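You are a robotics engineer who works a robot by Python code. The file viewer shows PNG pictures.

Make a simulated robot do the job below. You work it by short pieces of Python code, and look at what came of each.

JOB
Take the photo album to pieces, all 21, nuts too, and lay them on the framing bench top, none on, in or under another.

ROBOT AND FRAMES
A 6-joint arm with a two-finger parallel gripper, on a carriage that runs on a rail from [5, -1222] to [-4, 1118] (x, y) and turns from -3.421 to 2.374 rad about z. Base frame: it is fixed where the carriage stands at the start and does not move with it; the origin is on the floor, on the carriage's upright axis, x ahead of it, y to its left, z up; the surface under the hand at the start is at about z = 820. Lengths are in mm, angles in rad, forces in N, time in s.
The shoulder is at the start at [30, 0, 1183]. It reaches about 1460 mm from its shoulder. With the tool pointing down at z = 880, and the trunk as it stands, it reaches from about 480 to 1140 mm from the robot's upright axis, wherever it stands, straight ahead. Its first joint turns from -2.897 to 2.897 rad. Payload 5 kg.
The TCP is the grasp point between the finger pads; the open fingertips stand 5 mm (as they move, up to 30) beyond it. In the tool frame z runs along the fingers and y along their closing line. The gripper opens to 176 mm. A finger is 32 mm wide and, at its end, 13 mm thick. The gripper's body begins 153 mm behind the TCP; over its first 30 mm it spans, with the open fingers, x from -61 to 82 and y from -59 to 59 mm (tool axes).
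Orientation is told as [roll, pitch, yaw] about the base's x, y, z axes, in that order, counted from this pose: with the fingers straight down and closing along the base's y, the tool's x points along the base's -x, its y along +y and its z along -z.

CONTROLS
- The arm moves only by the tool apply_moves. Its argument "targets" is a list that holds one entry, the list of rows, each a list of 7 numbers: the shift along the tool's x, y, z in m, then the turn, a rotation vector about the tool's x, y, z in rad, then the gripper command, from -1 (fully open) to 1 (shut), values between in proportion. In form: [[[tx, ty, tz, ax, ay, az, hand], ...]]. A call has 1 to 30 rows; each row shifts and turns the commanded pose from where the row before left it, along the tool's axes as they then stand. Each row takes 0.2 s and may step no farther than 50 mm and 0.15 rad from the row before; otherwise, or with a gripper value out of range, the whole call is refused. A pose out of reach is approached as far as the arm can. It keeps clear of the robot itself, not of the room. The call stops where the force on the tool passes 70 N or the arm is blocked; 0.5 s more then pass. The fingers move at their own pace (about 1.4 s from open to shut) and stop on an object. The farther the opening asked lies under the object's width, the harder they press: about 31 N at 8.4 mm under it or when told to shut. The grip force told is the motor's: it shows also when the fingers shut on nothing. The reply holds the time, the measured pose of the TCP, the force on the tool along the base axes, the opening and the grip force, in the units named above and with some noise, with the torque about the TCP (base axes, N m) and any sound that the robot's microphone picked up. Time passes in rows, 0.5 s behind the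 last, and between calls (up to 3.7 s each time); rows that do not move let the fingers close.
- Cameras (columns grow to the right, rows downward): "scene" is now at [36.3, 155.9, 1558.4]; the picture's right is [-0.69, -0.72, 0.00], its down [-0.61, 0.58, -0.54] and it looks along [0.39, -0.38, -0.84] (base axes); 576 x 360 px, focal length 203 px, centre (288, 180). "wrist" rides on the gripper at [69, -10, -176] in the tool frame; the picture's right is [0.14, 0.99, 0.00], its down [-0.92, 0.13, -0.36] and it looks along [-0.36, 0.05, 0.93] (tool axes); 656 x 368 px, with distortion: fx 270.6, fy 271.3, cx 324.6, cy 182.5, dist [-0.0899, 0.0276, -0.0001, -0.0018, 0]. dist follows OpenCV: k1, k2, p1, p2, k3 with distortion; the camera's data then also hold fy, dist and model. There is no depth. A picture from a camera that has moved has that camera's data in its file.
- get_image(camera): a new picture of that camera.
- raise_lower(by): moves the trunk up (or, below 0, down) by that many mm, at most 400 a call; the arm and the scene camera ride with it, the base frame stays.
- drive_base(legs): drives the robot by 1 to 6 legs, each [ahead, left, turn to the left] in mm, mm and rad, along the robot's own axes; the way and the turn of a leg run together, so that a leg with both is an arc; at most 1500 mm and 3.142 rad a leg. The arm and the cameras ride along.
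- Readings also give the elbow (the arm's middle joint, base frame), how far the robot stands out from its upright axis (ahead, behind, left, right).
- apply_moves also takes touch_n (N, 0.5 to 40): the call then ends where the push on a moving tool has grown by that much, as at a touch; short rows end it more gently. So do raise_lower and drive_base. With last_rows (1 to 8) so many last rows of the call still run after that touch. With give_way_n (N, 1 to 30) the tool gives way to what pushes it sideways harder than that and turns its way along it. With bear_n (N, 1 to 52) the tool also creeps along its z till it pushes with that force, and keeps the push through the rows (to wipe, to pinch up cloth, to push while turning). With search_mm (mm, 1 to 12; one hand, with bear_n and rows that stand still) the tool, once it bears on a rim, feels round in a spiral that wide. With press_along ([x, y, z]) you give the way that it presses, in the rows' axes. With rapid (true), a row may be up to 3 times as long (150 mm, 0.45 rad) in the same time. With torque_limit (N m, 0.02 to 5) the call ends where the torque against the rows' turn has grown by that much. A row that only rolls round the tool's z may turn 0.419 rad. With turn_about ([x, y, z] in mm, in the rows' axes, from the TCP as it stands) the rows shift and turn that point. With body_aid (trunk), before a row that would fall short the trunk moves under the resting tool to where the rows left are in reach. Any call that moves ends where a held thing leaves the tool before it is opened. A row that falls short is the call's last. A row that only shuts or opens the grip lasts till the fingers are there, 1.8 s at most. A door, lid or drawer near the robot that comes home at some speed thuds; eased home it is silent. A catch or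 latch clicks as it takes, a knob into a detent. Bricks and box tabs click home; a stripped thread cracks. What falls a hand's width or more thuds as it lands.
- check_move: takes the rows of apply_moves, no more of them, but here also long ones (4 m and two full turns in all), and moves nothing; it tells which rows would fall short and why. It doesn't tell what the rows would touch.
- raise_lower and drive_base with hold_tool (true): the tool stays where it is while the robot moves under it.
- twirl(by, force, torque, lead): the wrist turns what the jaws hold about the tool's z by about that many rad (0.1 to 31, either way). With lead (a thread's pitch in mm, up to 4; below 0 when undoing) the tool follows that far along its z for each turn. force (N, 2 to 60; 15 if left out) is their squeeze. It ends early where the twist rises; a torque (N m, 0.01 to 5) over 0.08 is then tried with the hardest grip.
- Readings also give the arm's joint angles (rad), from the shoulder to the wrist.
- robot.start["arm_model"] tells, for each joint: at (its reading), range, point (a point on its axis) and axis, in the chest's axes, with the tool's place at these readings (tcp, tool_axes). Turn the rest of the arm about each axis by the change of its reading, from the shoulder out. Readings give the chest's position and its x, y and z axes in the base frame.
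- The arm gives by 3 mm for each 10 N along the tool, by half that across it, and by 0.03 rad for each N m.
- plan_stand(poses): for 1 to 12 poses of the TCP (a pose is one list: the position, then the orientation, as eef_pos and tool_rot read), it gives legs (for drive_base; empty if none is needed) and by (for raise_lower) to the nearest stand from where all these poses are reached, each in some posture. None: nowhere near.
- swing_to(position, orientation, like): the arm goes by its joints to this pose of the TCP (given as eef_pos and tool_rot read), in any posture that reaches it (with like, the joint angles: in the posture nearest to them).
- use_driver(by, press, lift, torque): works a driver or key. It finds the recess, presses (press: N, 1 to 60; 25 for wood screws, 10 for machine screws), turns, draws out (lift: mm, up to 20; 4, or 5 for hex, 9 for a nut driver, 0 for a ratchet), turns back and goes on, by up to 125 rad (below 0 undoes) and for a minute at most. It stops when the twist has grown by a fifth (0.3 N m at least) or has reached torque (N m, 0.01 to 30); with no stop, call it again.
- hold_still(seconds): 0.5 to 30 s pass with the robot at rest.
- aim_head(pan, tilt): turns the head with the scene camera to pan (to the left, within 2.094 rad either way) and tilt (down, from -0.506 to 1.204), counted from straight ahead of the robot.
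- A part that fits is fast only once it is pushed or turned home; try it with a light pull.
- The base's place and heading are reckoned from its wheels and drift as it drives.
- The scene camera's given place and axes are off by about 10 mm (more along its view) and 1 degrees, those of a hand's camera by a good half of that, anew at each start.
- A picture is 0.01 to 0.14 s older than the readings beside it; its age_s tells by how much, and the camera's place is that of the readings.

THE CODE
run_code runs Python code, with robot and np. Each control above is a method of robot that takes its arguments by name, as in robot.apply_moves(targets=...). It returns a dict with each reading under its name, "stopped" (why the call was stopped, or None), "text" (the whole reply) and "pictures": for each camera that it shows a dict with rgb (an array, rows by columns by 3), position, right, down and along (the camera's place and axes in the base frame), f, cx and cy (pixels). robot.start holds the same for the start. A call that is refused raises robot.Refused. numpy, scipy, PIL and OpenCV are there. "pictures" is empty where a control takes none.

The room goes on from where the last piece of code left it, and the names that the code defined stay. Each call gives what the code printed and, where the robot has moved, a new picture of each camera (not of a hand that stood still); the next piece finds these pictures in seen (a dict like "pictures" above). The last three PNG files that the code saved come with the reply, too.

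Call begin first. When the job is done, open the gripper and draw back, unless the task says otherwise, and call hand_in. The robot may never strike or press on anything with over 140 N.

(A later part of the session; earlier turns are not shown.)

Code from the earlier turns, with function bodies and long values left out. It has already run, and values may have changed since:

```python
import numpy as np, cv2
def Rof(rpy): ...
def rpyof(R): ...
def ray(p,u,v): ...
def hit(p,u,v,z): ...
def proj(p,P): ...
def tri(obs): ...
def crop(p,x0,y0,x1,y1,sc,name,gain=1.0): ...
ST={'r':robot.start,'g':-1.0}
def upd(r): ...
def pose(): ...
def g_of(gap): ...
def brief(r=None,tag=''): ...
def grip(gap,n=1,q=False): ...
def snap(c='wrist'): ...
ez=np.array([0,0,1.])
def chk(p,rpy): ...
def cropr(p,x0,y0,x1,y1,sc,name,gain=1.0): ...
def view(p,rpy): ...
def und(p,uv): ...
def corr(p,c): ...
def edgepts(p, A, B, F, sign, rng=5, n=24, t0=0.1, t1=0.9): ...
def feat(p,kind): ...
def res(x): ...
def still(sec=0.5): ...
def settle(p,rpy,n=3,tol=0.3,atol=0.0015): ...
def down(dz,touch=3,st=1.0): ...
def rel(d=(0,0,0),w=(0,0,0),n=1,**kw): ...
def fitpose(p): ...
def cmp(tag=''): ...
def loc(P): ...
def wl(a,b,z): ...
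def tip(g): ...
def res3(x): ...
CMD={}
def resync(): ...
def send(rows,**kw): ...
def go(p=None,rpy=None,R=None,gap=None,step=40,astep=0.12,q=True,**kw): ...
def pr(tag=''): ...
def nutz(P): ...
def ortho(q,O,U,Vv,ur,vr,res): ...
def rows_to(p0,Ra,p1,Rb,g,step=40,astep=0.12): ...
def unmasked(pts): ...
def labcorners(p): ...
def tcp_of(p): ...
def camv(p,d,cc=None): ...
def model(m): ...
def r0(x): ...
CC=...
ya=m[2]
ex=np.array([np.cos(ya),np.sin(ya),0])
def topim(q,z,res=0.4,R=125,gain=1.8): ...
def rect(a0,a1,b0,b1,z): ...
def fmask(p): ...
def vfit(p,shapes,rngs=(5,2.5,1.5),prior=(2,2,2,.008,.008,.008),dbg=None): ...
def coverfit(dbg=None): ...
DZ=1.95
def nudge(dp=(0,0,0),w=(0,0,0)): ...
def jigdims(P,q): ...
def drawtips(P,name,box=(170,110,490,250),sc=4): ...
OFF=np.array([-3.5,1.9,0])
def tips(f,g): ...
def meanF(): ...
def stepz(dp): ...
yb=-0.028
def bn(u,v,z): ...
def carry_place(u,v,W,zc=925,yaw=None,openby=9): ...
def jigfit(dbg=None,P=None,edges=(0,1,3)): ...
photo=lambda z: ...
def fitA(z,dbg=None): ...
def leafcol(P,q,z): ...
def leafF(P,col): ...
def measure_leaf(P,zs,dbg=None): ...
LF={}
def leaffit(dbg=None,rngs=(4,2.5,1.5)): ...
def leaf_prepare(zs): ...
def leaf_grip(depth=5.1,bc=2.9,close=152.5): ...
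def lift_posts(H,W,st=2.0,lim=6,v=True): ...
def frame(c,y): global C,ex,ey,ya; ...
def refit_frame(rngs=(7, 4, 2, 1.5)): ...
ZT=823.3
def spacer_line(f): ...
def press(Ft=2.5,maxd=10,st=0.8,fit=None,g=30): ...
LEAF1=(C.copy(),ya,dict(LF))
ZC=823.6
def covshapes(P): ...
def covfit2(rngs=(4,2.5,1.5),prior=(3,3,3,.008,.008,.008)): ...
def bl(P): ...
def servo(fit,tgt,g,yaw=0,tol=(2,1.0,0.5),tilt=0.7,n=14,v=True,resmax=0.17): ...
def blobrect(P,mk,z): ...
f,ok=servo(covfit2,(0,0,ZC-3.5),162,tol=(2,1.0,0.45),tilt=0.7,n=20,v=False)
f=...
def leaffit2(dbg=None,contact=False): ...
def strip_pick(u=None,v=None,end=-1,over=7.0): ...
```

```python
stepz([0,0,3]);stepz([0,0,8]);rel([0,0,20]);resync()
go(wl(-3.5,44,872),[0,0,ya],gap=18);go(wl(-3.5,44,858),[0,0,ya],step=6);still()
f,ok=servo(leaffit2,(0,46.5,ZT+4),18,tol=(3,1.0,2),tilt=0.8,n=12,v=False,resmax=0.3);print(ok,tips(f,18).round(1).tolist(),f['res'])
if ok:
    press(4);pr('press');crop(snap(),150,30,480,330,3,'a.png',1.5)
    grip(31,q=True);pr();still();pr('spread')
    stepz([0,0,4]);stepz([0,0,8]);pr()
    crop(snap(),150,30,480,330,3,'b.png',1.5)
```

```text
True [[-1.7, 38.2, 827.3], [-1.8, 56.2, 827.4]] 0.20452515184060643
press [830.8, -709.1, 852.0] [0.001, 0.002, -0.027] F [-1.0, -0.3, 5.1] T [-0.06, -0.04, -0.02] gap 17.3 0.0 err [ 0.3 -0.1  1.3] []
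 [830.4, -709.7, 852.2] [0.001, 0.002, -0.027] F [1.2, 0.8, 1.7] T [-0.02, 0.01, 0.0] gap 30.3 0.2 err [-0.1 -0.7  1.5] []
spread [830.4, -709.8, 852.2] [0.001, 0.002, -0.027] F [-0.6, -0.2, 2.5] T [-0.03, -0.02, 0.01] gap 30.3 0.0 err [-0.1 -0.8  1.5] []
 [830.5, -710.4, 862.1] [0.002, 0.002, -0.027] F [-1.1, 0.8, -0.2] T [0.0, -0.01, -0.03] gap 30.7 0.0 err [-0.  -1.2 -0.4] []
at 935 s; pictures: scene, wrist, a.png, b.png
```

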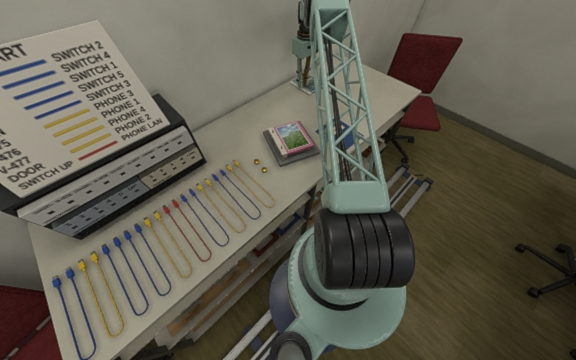

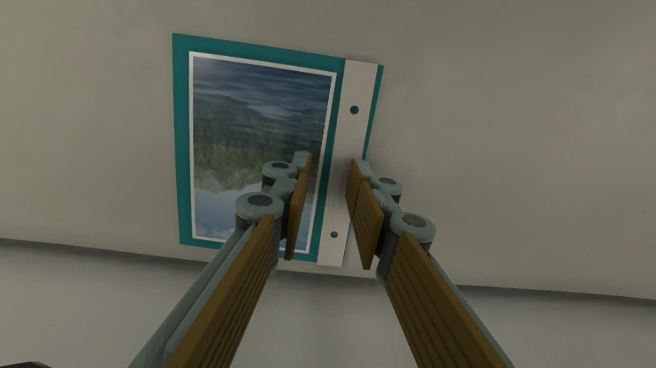

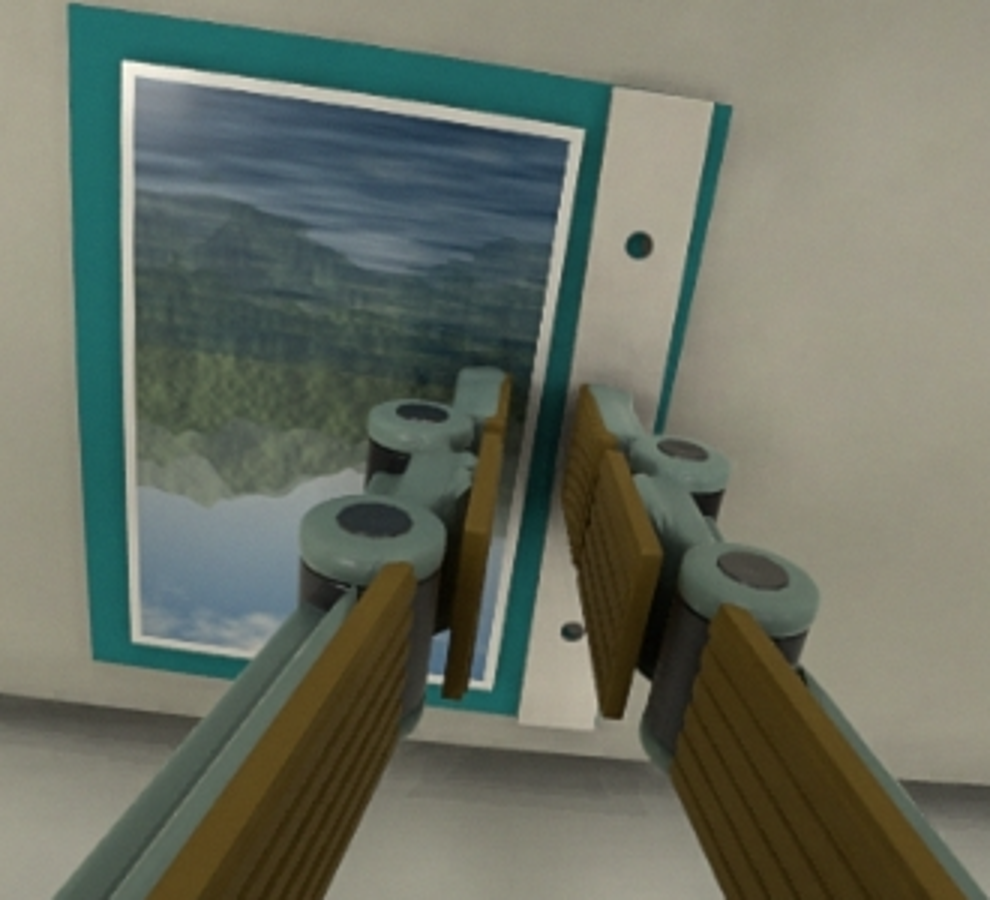

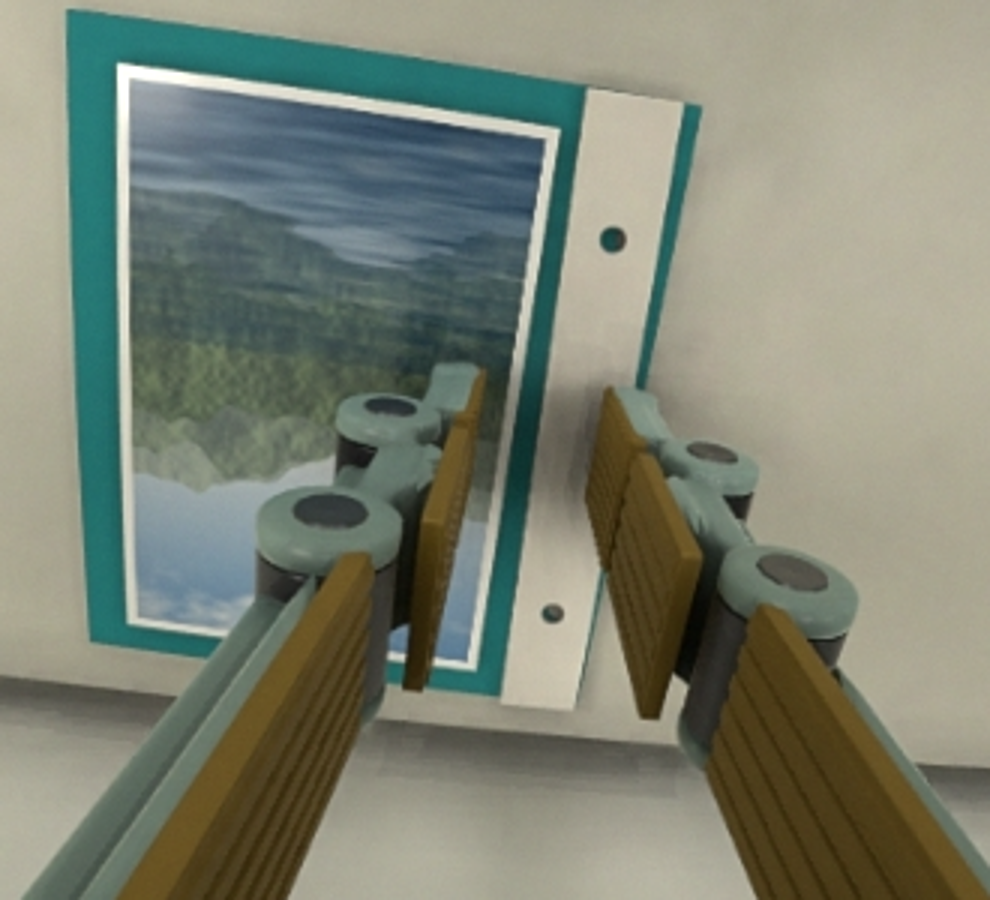

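```python
def overview(a=0,b=10):
    p=CMD['p'].copy();p[2]=max(p[2],885);go(p)
    go(wl(a,b,900),[0,0,ya],gap=150);still()
    r_=refit_frame((8,5,2.5,1.5))
    if r_>0.17: r_=refit_frame((8,5,2.5,1.5))
    LF['dz']=0;f=leaffit();return f
def spacer_line(f,b0=57,rng=7):
    q=f['q'];mn=q['rgb'].astype(float).min(2);zs=LF['zs'];Q=rect(-90,90,b0,b0+24,zs)
    pts=edgepts(q,Q[3],Q[0],mn,Q.mean(0),rng=rng,n=40,t0=.06,t1=.94)
    L=loc([hit(q,u,v,zs) for u,v in pts]);pf=np.polyfit(L[:,0],L[:,1],1)
    return pf,np.std(L[:,1]-np.polyval(pf,L[:,0]))
f=overview();pf,sd=spacer_line(f);print(pf,sd)
def meanT(n=4):
    T=[];F=[]
    for i in range(n): r=still(0.5);T.append(r['wrist_torque']);F.append(meanF())
    return np.mean(T,0),np.mean(F,0)
bo=pf[1]+2;g0=18
go(wl(-3.5,bo-g0/2-1.9,872),[-0.035,0,ya],gap=g0);go(wl(-3.5,bo-g0/2-1.9,857),[-0.035,0,ya],step=6);still()
press(4);pr('press');T_,F_=meanT();print('lever b',(T_@ex)/F_[2]*1000,F_)
crop(snap(),150,30,480,330,3,'a.png',1.5)
grip(31,q=True);pr();T_,F_=meanT();print('lever b',(T_@ex)/F_[2]*1000,F_)
stepz([0,0,4]);stepz([0,0,8]);pr()
crop(snap(),150,30,480,330,3,'b.png',1.5)
```

```text
leaf at [ 832.3 -761.5] -0.029 d [-0.928  8.189 -0.451  0.001  0.002  0.001] res 0.11 279
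[ 0.02235288 53.42247957] 0.11273290861750396
press [830.3, -716.9, 851.6] [-0.04, 0.0, -0.03] F [0.7, 0.6, 3.7] T [0.07, 0.01, -0.02] gap 17.0 0.1 err [ 0.2 -0.2  0.7] []
lever b 13.797445099410218 [ 0.1425 -0.0025  3.9425]
 [830.4, -717.1, 853.5] [-0.04, 0.0, -0.03] F [-0.3, 0.0, 2.5] T [0.05, 0.02, 0.01] gap 30.5 0.0 err [ 0.3 -0.4  2.6] []
lever b 21.874652478767764 [ 0.055  -0.1375  2.5   ]
 [830.6, -717.3, 863.0] [-0.041, 0.002, -0.03] F [0.7, -0.7, 0.2] T [0.02, 0.03, 0.0] gap 30.5 0.0 err [ 0.6 -0.3  0.2] []
at 955 s; pictures: scene, wrist, a.png, b.png
```

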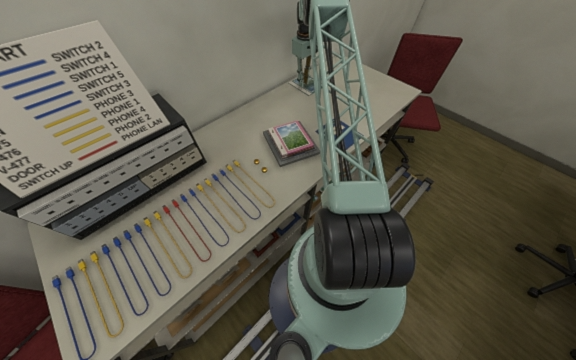

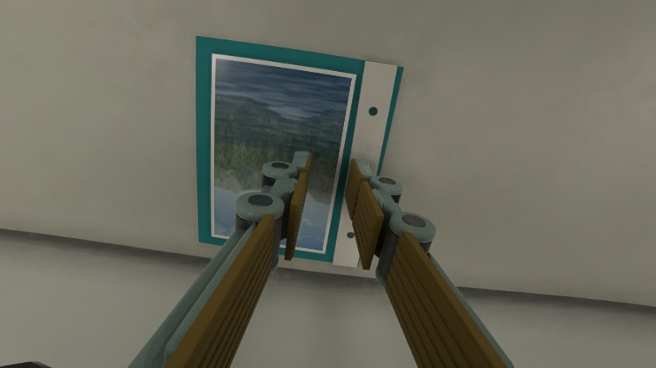

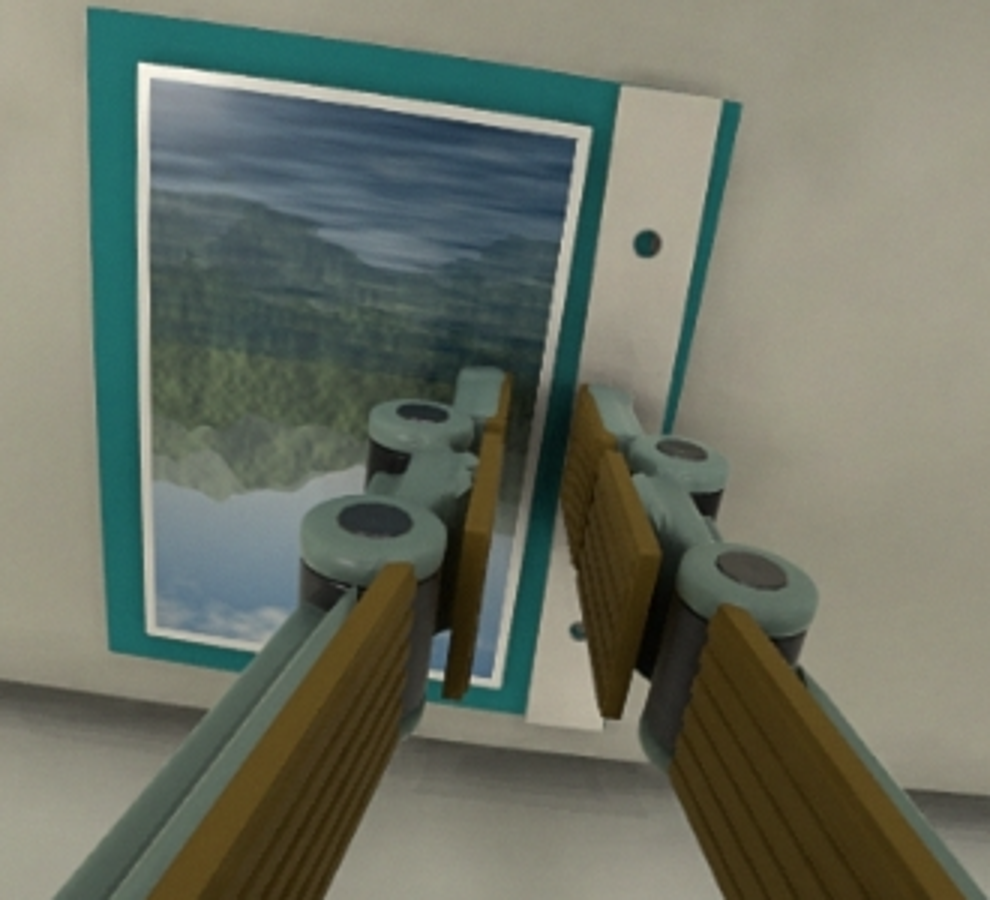

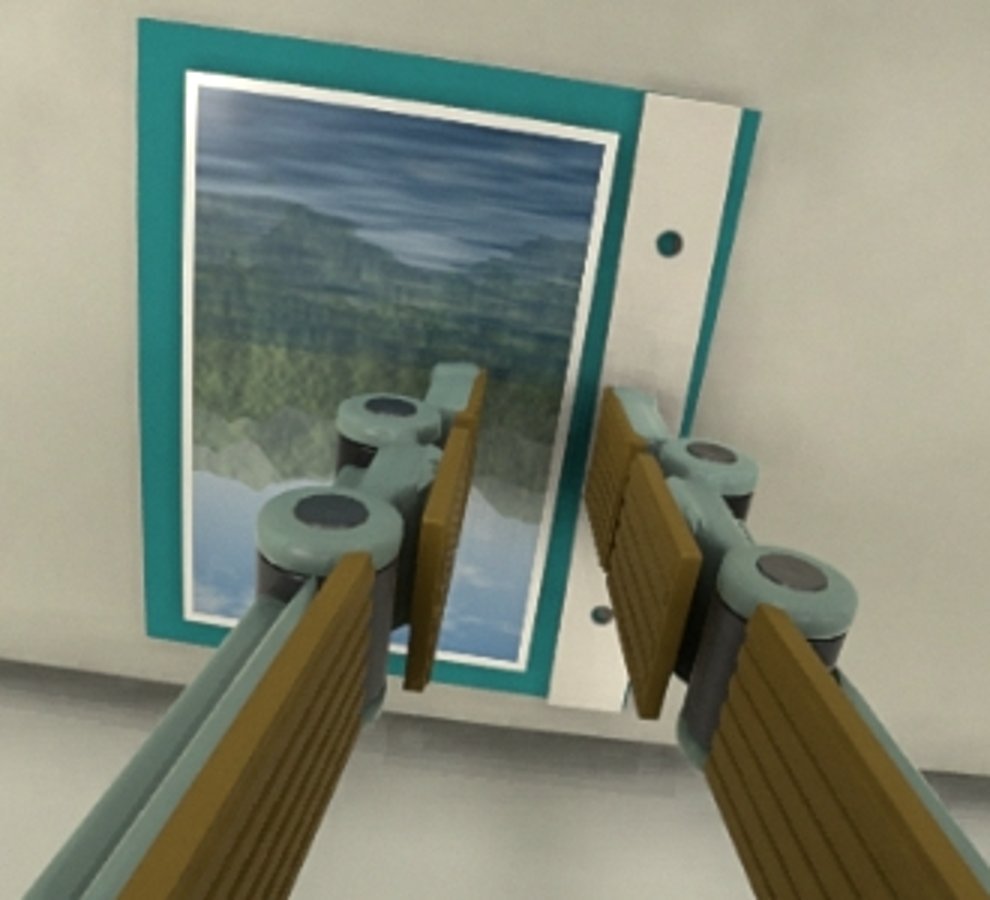

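```python
def lever(n=3):
    T_,F_=meanT(n);return (T_@ex)/F_[2]*1000,F_
def spread(bo,g0,g1,Fp=9,roll=-0.010,a=0):
    go(wl(a-3.5,bo-g0/2-1.9,872),[roll,0,ya],gap=g0);go(wl(a-3.5,bo-g0/2-1.9,ZT+tip(g0)+2),[roll,0,ya],step=6);still()
    press(Fp,maxd=14,st=1.0);hs=g0/2+6
    for i in range(8):
        L,F=lever();print('lever',round(L,1),F.round(1),ST['r']['tool_rot'])
        if abs(L)<0.35*hs: break
        R=CMD['R'];w=ex*np.clip(L/hs*0.008,-0.007,0.007)
        send([[0,0,0,*(R.T@w),ST['g']]]+[[0,0,0,0,0,0,ST['g']]]*2)
    else: print('unbalanced')
    grip(g1,q=True);L,F=lever();print('after',round(L,1),F.round(1),ST['r']['finger_gap'])
    stepz([0,0,4]);stepz([0,0,10])
f=overview();pf,sd=spacer_line(f);print(pf,sd)
spread(pf[1]+2,40,54)
f=overview();crop(f['q'],150,0,500,300,3,'a.png',1.5)
```

```text
leaf at [ 831.8 -755.6] -0.0289 d [ 0.532 -5.894 -1.52  -0.001  0.003 -0.   ] res 0.1 308
[ 0.0227353  53.10331053] 0.11341747328902567
lever 10.9 [-2.   1.7 10.8] [-0.005, 0.005, -0.032]
lever 11.0 [-1.9  1.8 10.9] [-0.005, 0.005, -0.032]
lever 2.2 [-0.7  0.7 10.2] [-0.002, 0.0, -0.031]
after -51.2 [ 0.2 -0.1  0.2] 53.7
leaf at [ 832.9 -758.3] -0.0234 d [-1.037  2.63  -0.102  0.001  0.001 -0.005] res 0.1 298
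at 979 s; pictures: scene, wrist, a.png
```

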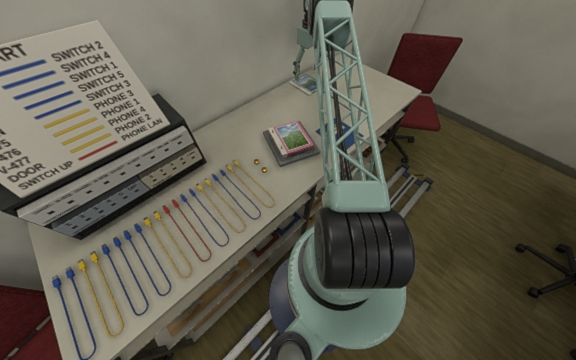

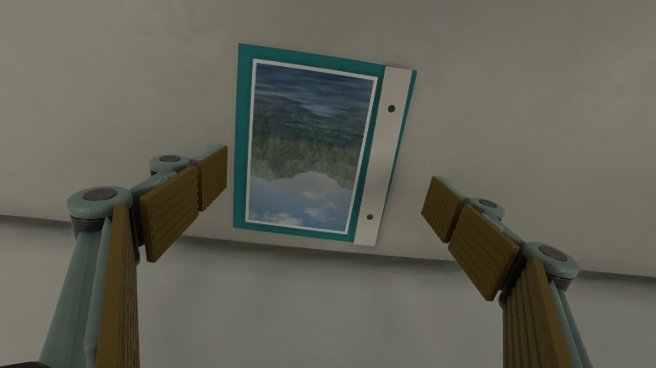

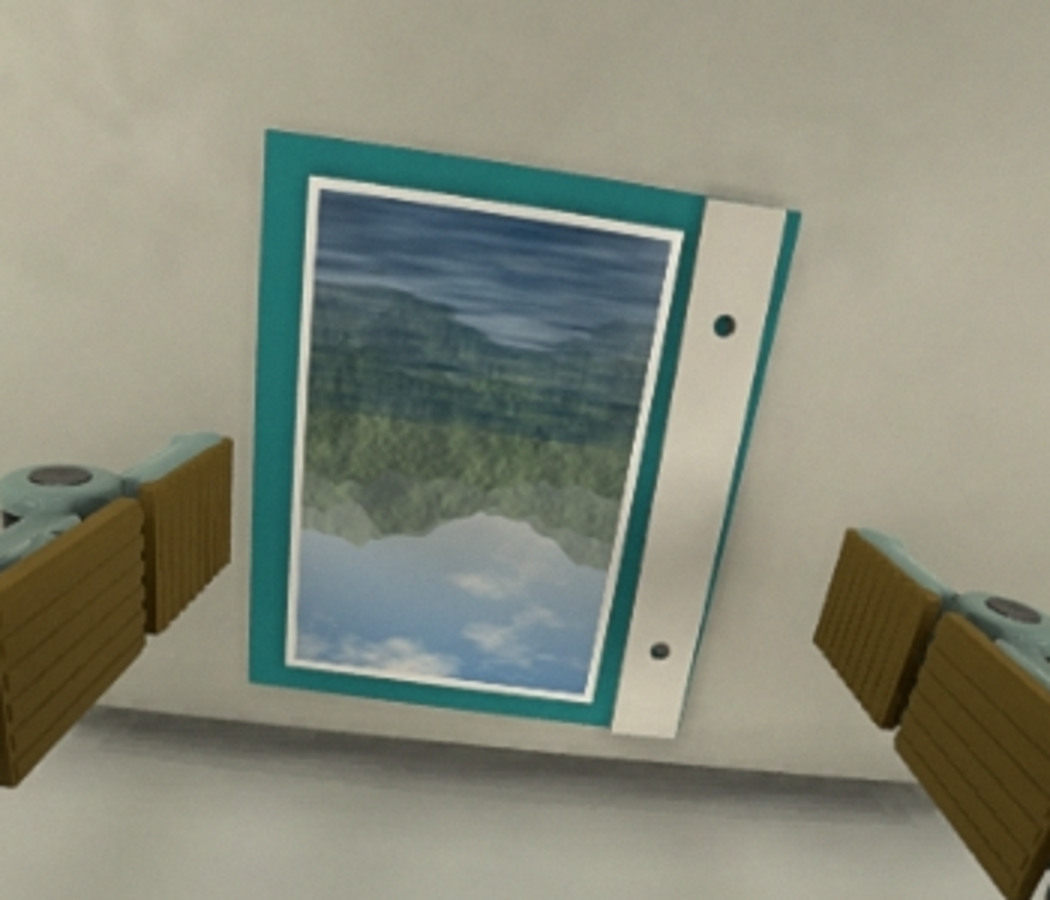

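```python
f=leaffit();pf,sd=spacer_line(f);print(pf,sd)
bo=pf[1]+2;g0=36;roll=-0.003
go(wl(-3.5,bo-g0/2-1.9,872),[roll,0,ya],gap=g0);go(wl(-3.5,bo-g0/2-1.9,ZT+tip(g0)+2),[roll,0,ya],step=6);still()
press(8,maxd=14,st=1.0);pr('pressed');print(lever())
crop(snap(),150,30,480,330,3,'a.png',1.5)
ST['g']=g_of(44)
r=send([[0,0,0,0,0,0,g_of(g)] for g in (40,40,44,44,44)],bear_n=8);brief(r);print(lever())
crop(snap(),150,30,480,330,3,'b.png',1.5)
```

```text
[ 0.02144132 53.22385342] 0.11500530000987647
pressed [830.6, -722.5, 853.7] [-0.006, -0.002, -0.024] F [-0.1, 1.1, 10.7] T [0.05, 0.03, 0.01] gap 36.3 0.0 err [-0.2 -0.4  5.1] []
(np.float64(5.671410325982355), array([-0.63333333,  0.65      ,  9.92      ]))
 t 990.8 pos [830.6, -722.5, 853.4] rot [-0.006, -0.002, -0.024] F [-0.2, 0.1, 7.9] T [0.09, 0.02, -0.03] gap 44.0 ff 0.0 stop None
    | mean force: [-0.09, -0.02, 8.24]
    | joints allow a turn about the tool's z of: [3.665, -2.269]
(np.float64(7.672893700976082), array([-0.20666667,  0.45      ,  7.76666667]))
at 992 s; pictures: scene, wrist, a.png, b.png
```

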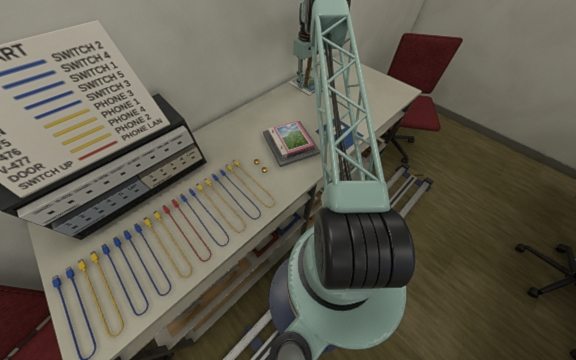

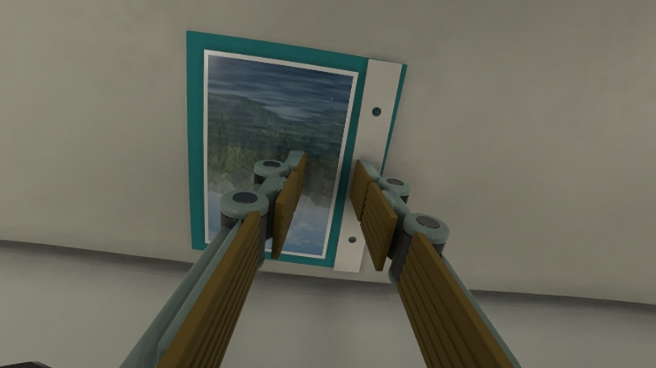

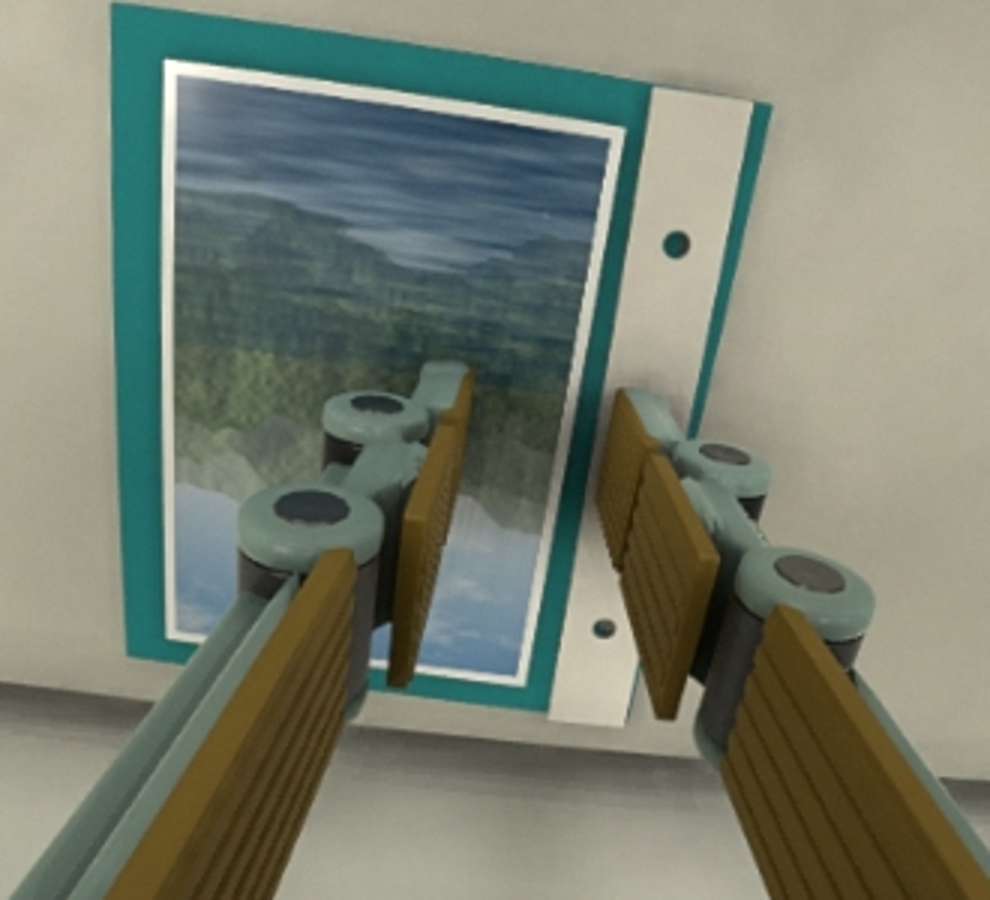

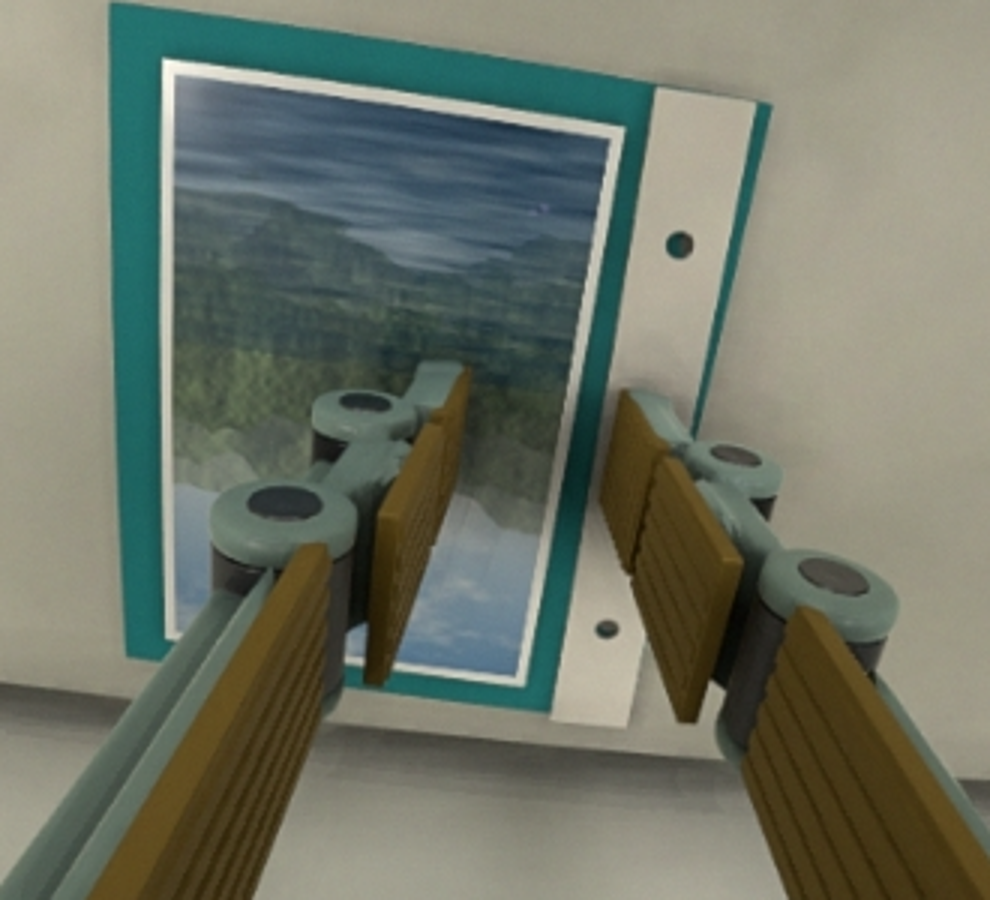

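```python
ST['g']=g_of(54)
r=send([[0,0,0,0,0,0,g_of(g)] for g in (44,44,44,48,48,54,54,54)],bear_n=4);brief(r);print(lever())
crop(snap(),150,30,480,330,3,'b.png',1.5)
```

```text
t 994.9 pos [830.3, -722.2, 854.1] rot [-0.002, -0.001, -0.025] F [2.0, -0.3, 4.9] T [0.01, -0.02, 0.05] gap 53.0 ff 0.0 stop None
    | mean force: [0.04, 0.06, 4.69]
    | joints allow a turn about the tool's z of: [3.665, -2.269]
(np.float64(3.597385202506112), array([ 0.45      , -0.11333333,  4.61      ]))
at 996 s; pictures: scene, wrist, b.png
```

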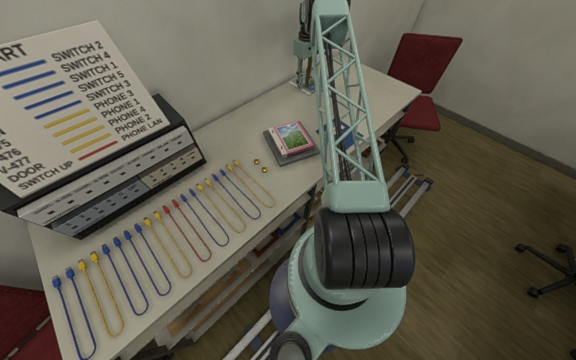

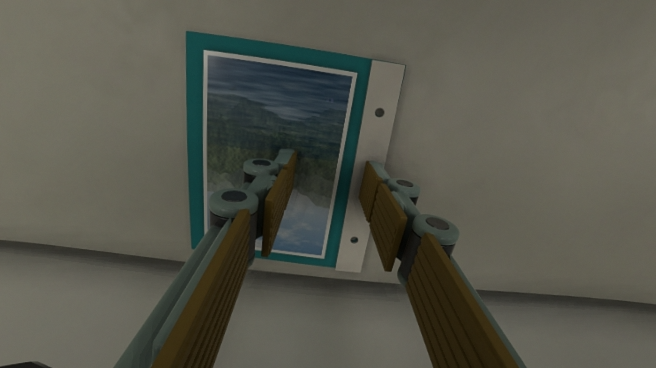

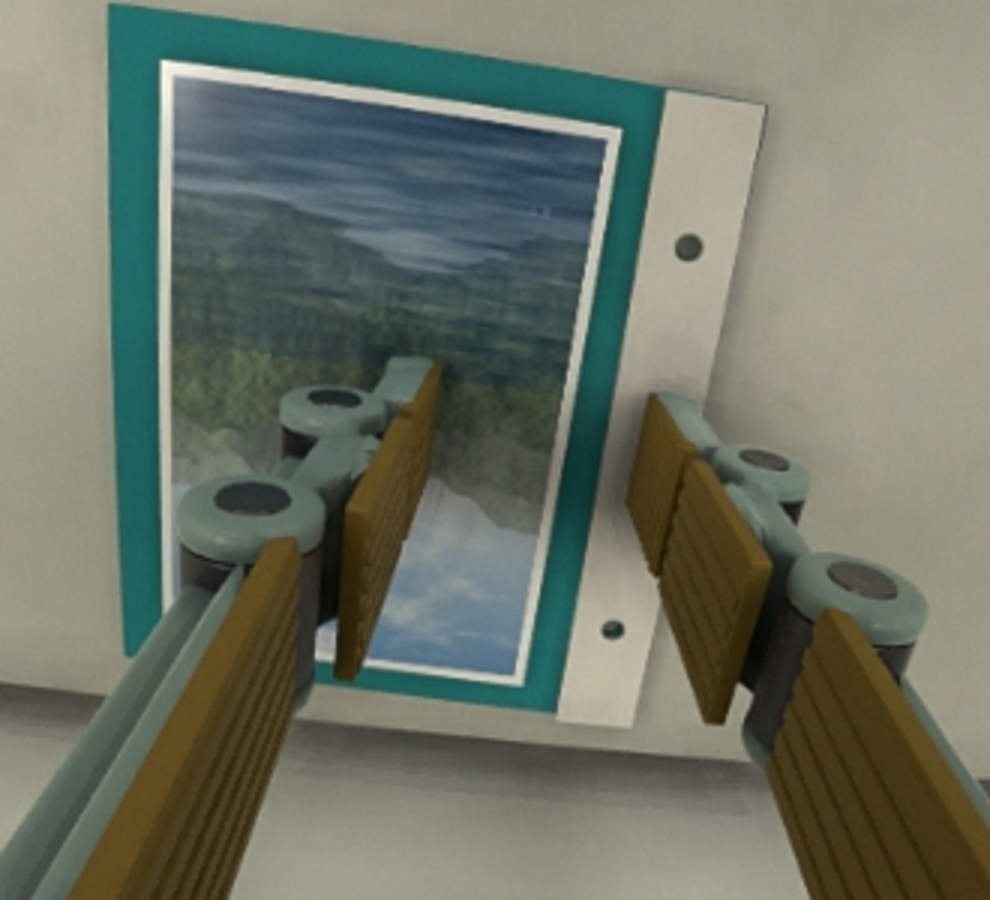

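```python
stepz([0,0,4]);stepz([0,0,10])
f=overview();pf,sd=spacer_line(f);print(pf,sd)
def bear_open(g0,g1,F=3,dg=5):
    gs=[g0]*2+list(np.arange(g0+dg,g1,dg))+[g1]*3;ST['g']=g_of(g1)
    r=send([[0,0,0,0,0,0,g_of(g)] for g in gs],bear_n=F);pr('opened '+str(r['stopped']))
def end_push(pf,g0=14,g1=60,over=7.0):
    bi=np.polyval(pf,-86);bc=bi-3.5-13-g0/2;a=-(106-over)+0.4
    go(wl(a-3.5,bc-1.9,880),[0,0,ya],gap=g0);go(wl(a-3.5,bc-1.9,856),[0,0,ya],step=8);still()
    f,ok=servo(leaffit2,(a,bc,ZT+3.5),g0,tol=(1.0,1.3,2),tilt=1.5,n=20,v=False,resmax=0.4)
    print(ok,tips(f,g0).round(1).tolist(),round(f['res'],2),f['n'])
    if not ok: return False
    press(2.0);pr('touch');f=leaffit2('b.png',True);T=tips(f,g0);print('   ',T.round(1).tolist(),'overlap',round(T[0,0]+106,1),round(f['res'],2))
    bear_open(g0,g1);crop(snap(),150,80,480,368,3,'c.png',1.5)
    stepz([0,0,4]);stepz([0,0,10]);return True
end_push(pf)
f=overview();crop(f['q'],150,0,500,300,3,'a.png',1.5)
```

```text
leaf at [ 833.2 -758.6] -0.023 d [-0.261  0.315  0.766 -0.     0.    -0.   ] res 0.11 303
[ 0.0177817  56.88433348] 0.10147601007784188
True [[-99.6, 25.9, 827.3], [-99.5, 39.9, 827.4]] 0.2 122
touch [732.5, -726.7, 850.4] [0.001, -0.003, -0.023] F [0.1, 0.4, 2.1] T [0.03, -0.03, -0.01] gap 13.4 0.0 err [0.3 0.1 1.5] []
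    [[-100.2, 24.7, 820.9], [-100.2, 38.7, 820.9]] overlap 5.8 0.17
opened None [731.7, -727.6, 851.8] [0.005, 0.003, -0.023] F [0.9, 1.0, 3.1] T [0.02, 0.0, 0.02] gap 59.2 0.0 err [0. 0. 0.] []
leaf at [ 832.9 -763.9] -0.0167 d [ 0.369  5.312 -4.96  -0.117 -0.043 -0.006] res 0.27 191
leaf at [ 825.9 -765.8] -0.0889 d [5.543 2.349 1.196 0.001 0.025 0.072] res 0.19 255
at 1020 s; pictures: scene, wrist, b.png, c.png, a.png
```

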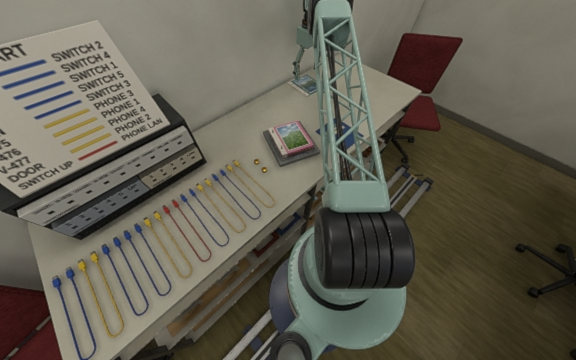

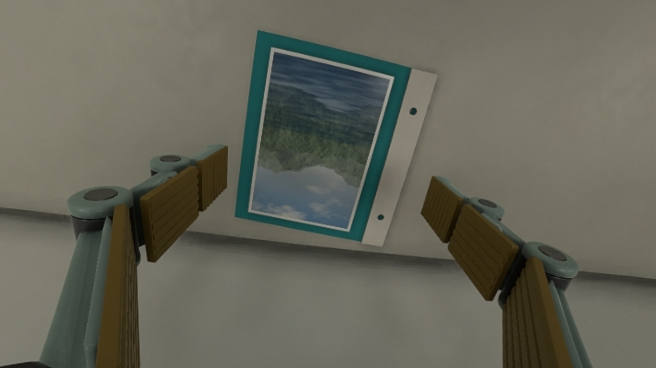

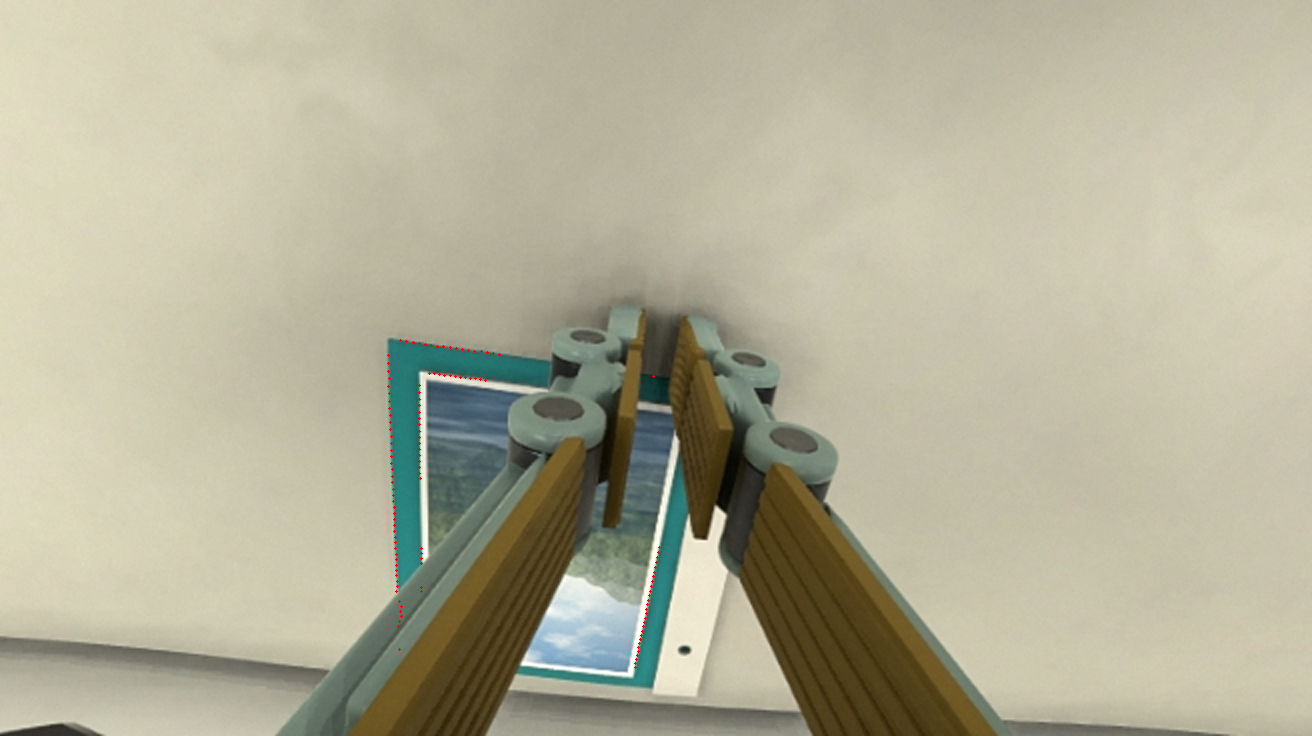

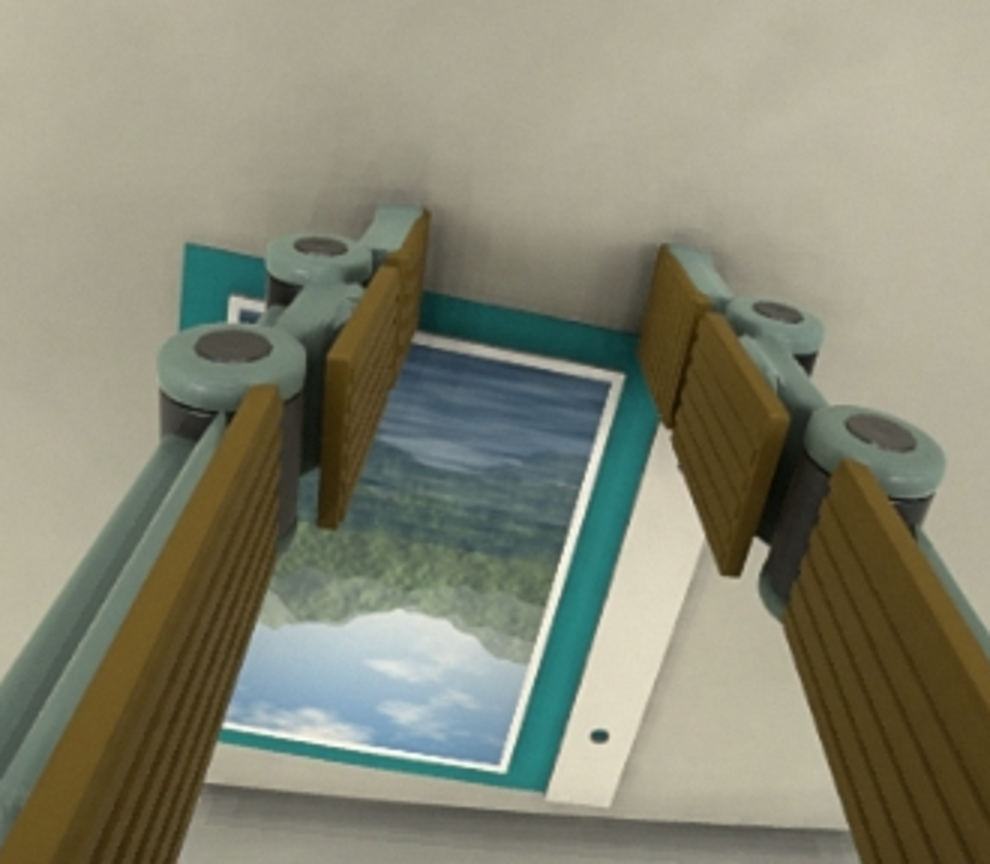

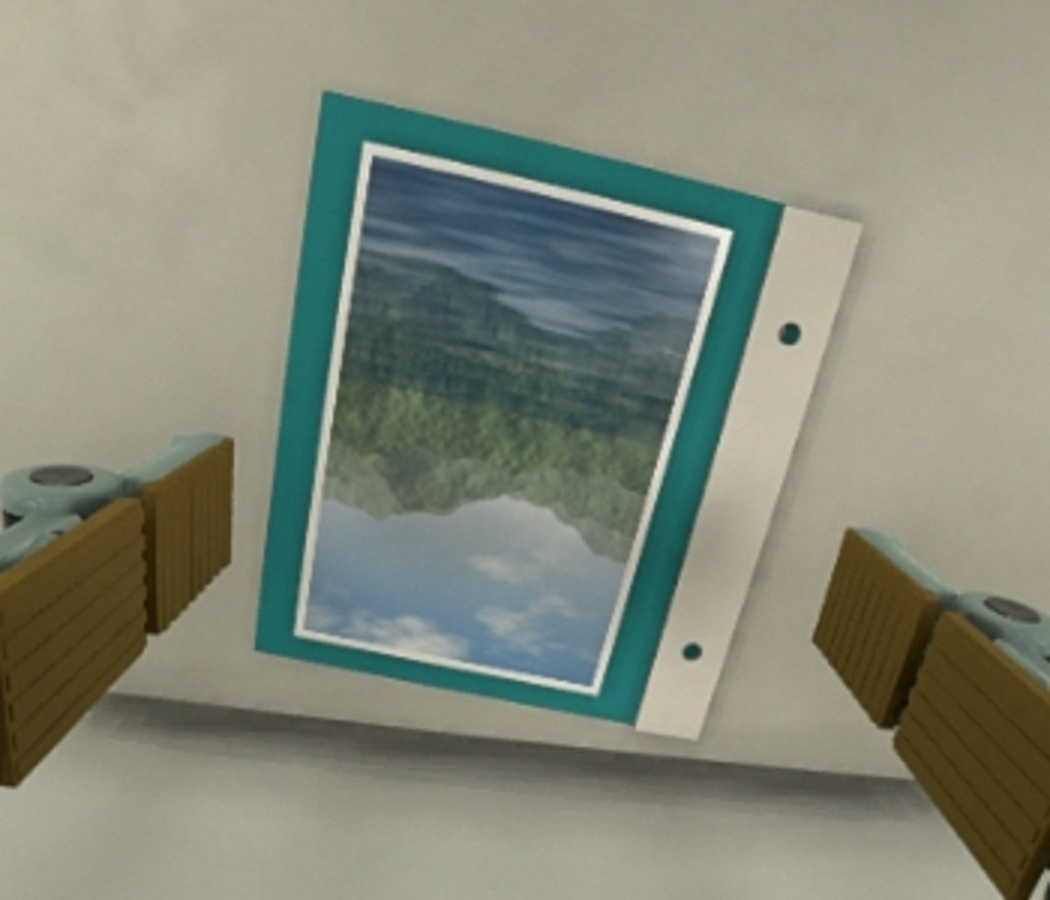

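```python
def find_leaf(P=None):
    P=P or snap();q=corr(P,CC);zs=LF['zs'];FL=leafF(P,LF['col']);col=LF['col'];ref=np.linalg.norm(col-col.mean())
    im=P['rgb'].astype(float);ch=im-im.mean(2,keepdims=True);cs_=FL/(np.linalg.norm(ch,axis=2)+1e-6)
    mk=(FL>0.5*ref)&(cs_>0.85)&(fmask(P)==0)
    roi=np.zeros(mk.shape,np.uint8);cv2.fillConvexPoly(roi,proj(q,rect(-112,112,-97,95,zs)).astype(np.int32),1);mk&=roi>0
    mk=cv2.morphologyEx(mk.astype(np.uint8),cv2.MORPH_OPEN,np.ones((2,2),np.uint8))
    cs,_=cv2.findContours(mk,cv2.RETR_EXTERNAL,cv2.CHAIN_APPROX_NONE);c=max(cs,key=lambda c:cv2.contourArea(cv2.convexHull(c)))
    pts=np.array([hit(q,u,v,zs-2.4)[:2] for u,v in c[::2,0]]);_,(w,h),an=cv2.minAreaRect(pts.astype(np.float32))
    an=np.radians(an);an=ya+(an-ya+np.pi/4)%(np.pi/2)-np.pi/4
    e1=np.array([np.cos(an),np.sin(an)]);e2=np.array([-e1[1],e1[0]]);A=pts@e1;B=pts@e2
    print('blob len',round(A.max()-A.min(),1),'wid',round(B.max()-B.min(),1))
    frame(e1*(A.max()+A.min())/2+e2*(B.min()+75.4),an)
def overview(a=0,b=10):
    p=CMD['p'].copy();p[2]=max(p[2],885);go(p)
    go(wl(a,b,905),[0,0,ya],gap=176);still();find_leaf()
    r_=refit_frame((4,2.5,1.5))
    assert r_<0.17
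    LF['dz']=0;f=leaffit();return f
frame([829,-752],-0.11)
f=overview();pf,sd=spacer_line(f,60);print(pf,sd)
```

```text
blob len 180.8 wid 138.0
leaf at [ 830.1 -751.7] -0.0913 d [ 1.498  0.767 -0.459  0.001  0.002  0.004] res 0.1 315
[ 0.01955059 61.09161739] 0.11330129785260874
at 1022 s; pictures: scene, wrist
```

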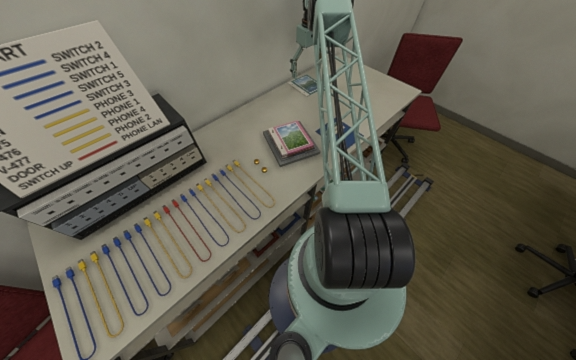

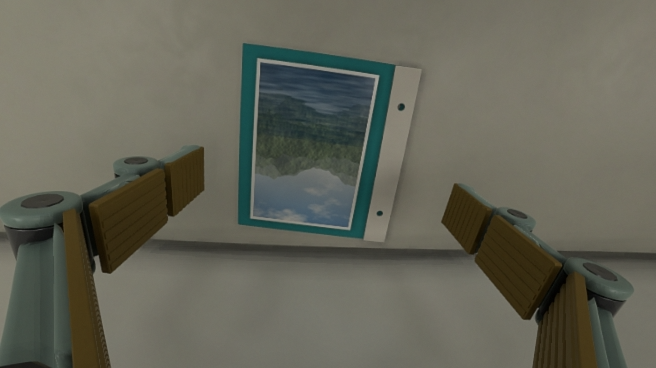

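```python
def leaffit3(dbg=None):
    P=snap();zs=LF['zs'];FL=leafF(P,LF['col']);mn=P['rgb'].astype(float).min(2);x=LF['x']
    return vfit(P,[(rect(-90,90,x[0],57,zs-2.4),FL,(0,2,3)),(rect(*x[1:5],zs),mn,range(4))],rngs=(4,2.5,1.5),dbg=dbg,prior=(3,3,1.5,.003,.003,.006))
g0=30;bc=(46.7+pf[1])/2+0.3+6.5+g0/2
go(wl(-3.5,bc-1.9,880),[0,0,ya],gap=g0);go(wl(-3.5,bc-1.9,856),[0,0,ya],step=8);still()
f,ok=servo(leaffit3,(0,bc,ZT+2.5),g0,tol=(3,0.6,1.5),tilt=1.2,n=20,v=False,resmax=0.25);print(ok,tips(f,g0).round(1).tolist(),f['res'])
press(3,fit=leaffit3,g=g0)
crop(snap(),228,60,428,290,4,'a.png',1.5)
```

```text
True [[-0.3, 60.4, 825.5], [-0.3, 90.4, 825.6]] 0.21395216664561567
   [834.9, -678.1, 854.8] [0.  0.  0.3] [0.01, 0.01, -0.01] [[0.1, 60.1, 824.5], [0.1, 90.1, 824.6]]
   [835.0, -678.1, 854.8] [ 0.4 -0.1  0.1] [-0.02, -0.02, -0.02] [[0.1, 60.1, 824.8], [0.1, 90.1, 824.9]]
   [835.0, -678.1, 854.8] [ 0.3 -0.1 -0.1] [0.01, -0.01, 0.01] [[0.1, 60.1, 824.8], [0.1, 90.1, 824.9]]
   [834.8, -677.5, 853.0] [ 0.3  0.3 -0.2] [0.01, 0.0, 0.03] [[0.1, 60.1, 823.7], [0.1, 90.1, 823.8]]
   [834.8, -677.6, 853.0] [-0.1  0.1 -0.2] [-0.01, 0.0, 0.0] [[0.1, 60.1, 823.8], [0.1, 90.1, 824.0]]
   [835.1, -677.6, 852.2] [0.1 0.  0.5] [0.02, -0.02, 0.0] [[0.0, 60.1, 822.7], [0.1, 90.1, 822.8]]
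   [835.6, -676.7, 851.1] [ 0.2 -0.1  0. ] [-0.01, -0.02, 0.01] [[0.6, 60.8, 821.4], [0.6, 90.8, 821.5]]
   [834.7, -677.0, 851.0] [0.7 0.4 1.2] [-0.04, -0.02, 0.04] [[0.3, 60.3, 820.7], [0.3, 90.3, 820.8]]
   [833.6, -678.9, 850.8] [0.4 0.2 2.5] [-0.03, 0.01, 0.02] [[0.1, 60.1, 820.6], [0.2, 90.1, 820.6]]
   [833.7, -678.7, 850.6] [-1.3 -0.2  4.6] [-0.14, 0.1, 0.02] [[0.2, 60.2, 820.6], [0.2, 90.2, 820.7]]
at 1035 s; pictures: scene, wrist, a.png
```

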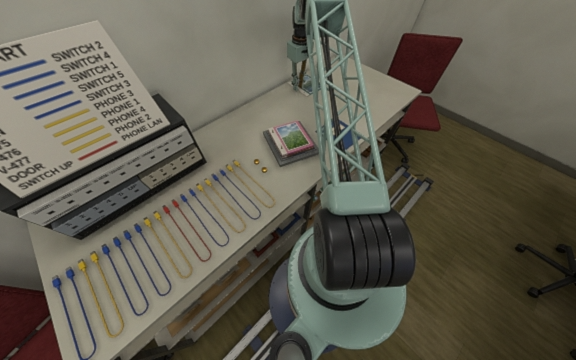

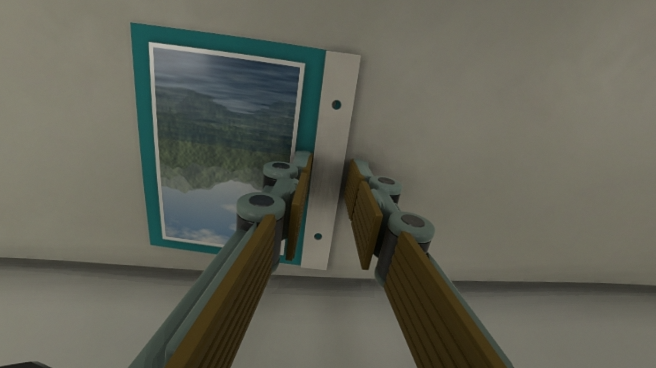

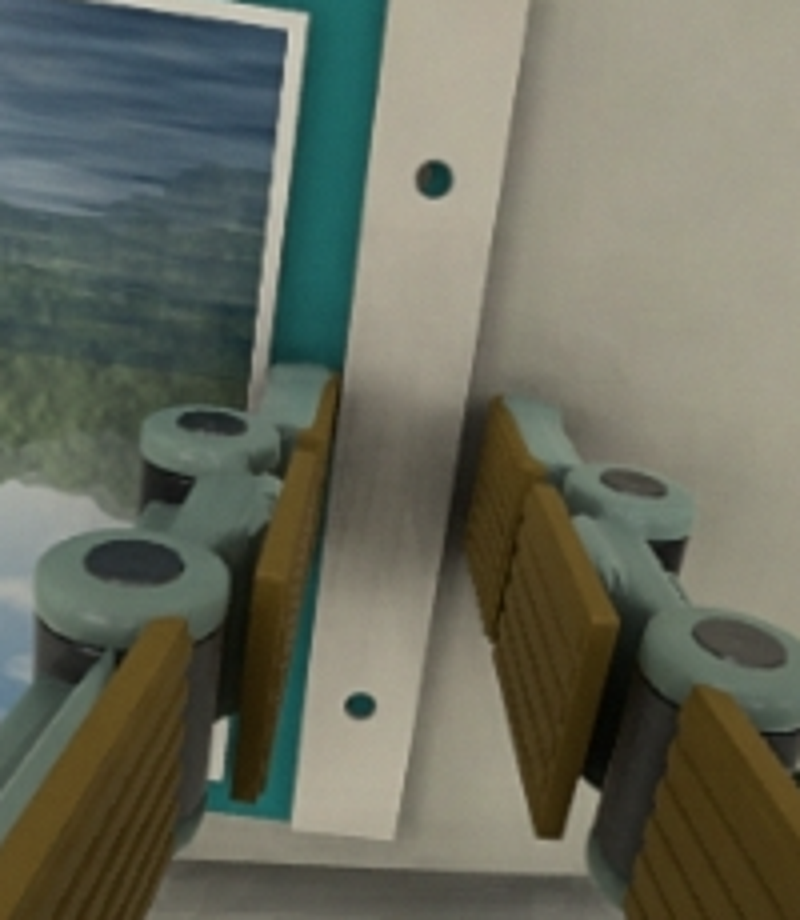

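```python
grip(21.5,q=True);pr();still();pr();print(meanF(),tips(leaffit3(),24).round(1).tolist())
crop(snap(),228,60,428,290,4,'a.png',1.5)
```

```text
[833.9, -676.7, 850.0] [-0.003, -0.002, -0.091] F [-0.4, -0.2, 2.8] T [-0.09, 0.07, -0.05] gap 24.2 6.8 err [-0.8  0.9  1.2] []
 [833.9, -676.7, 850.0] [-0.003, -0.002, -0.091] F [-0.3, -0.3, 4.3] T [-0.08, 0.04, -0.03] gap 24.2 6.5 err [-0.8  0.9  1.2] []
[-0.7  -0.21  4.13] [[0.2, 60.6, 820.3], [0.2, 84.6, 820.2]]
at 1037 s; pictures: scene, wrist, a.png
```

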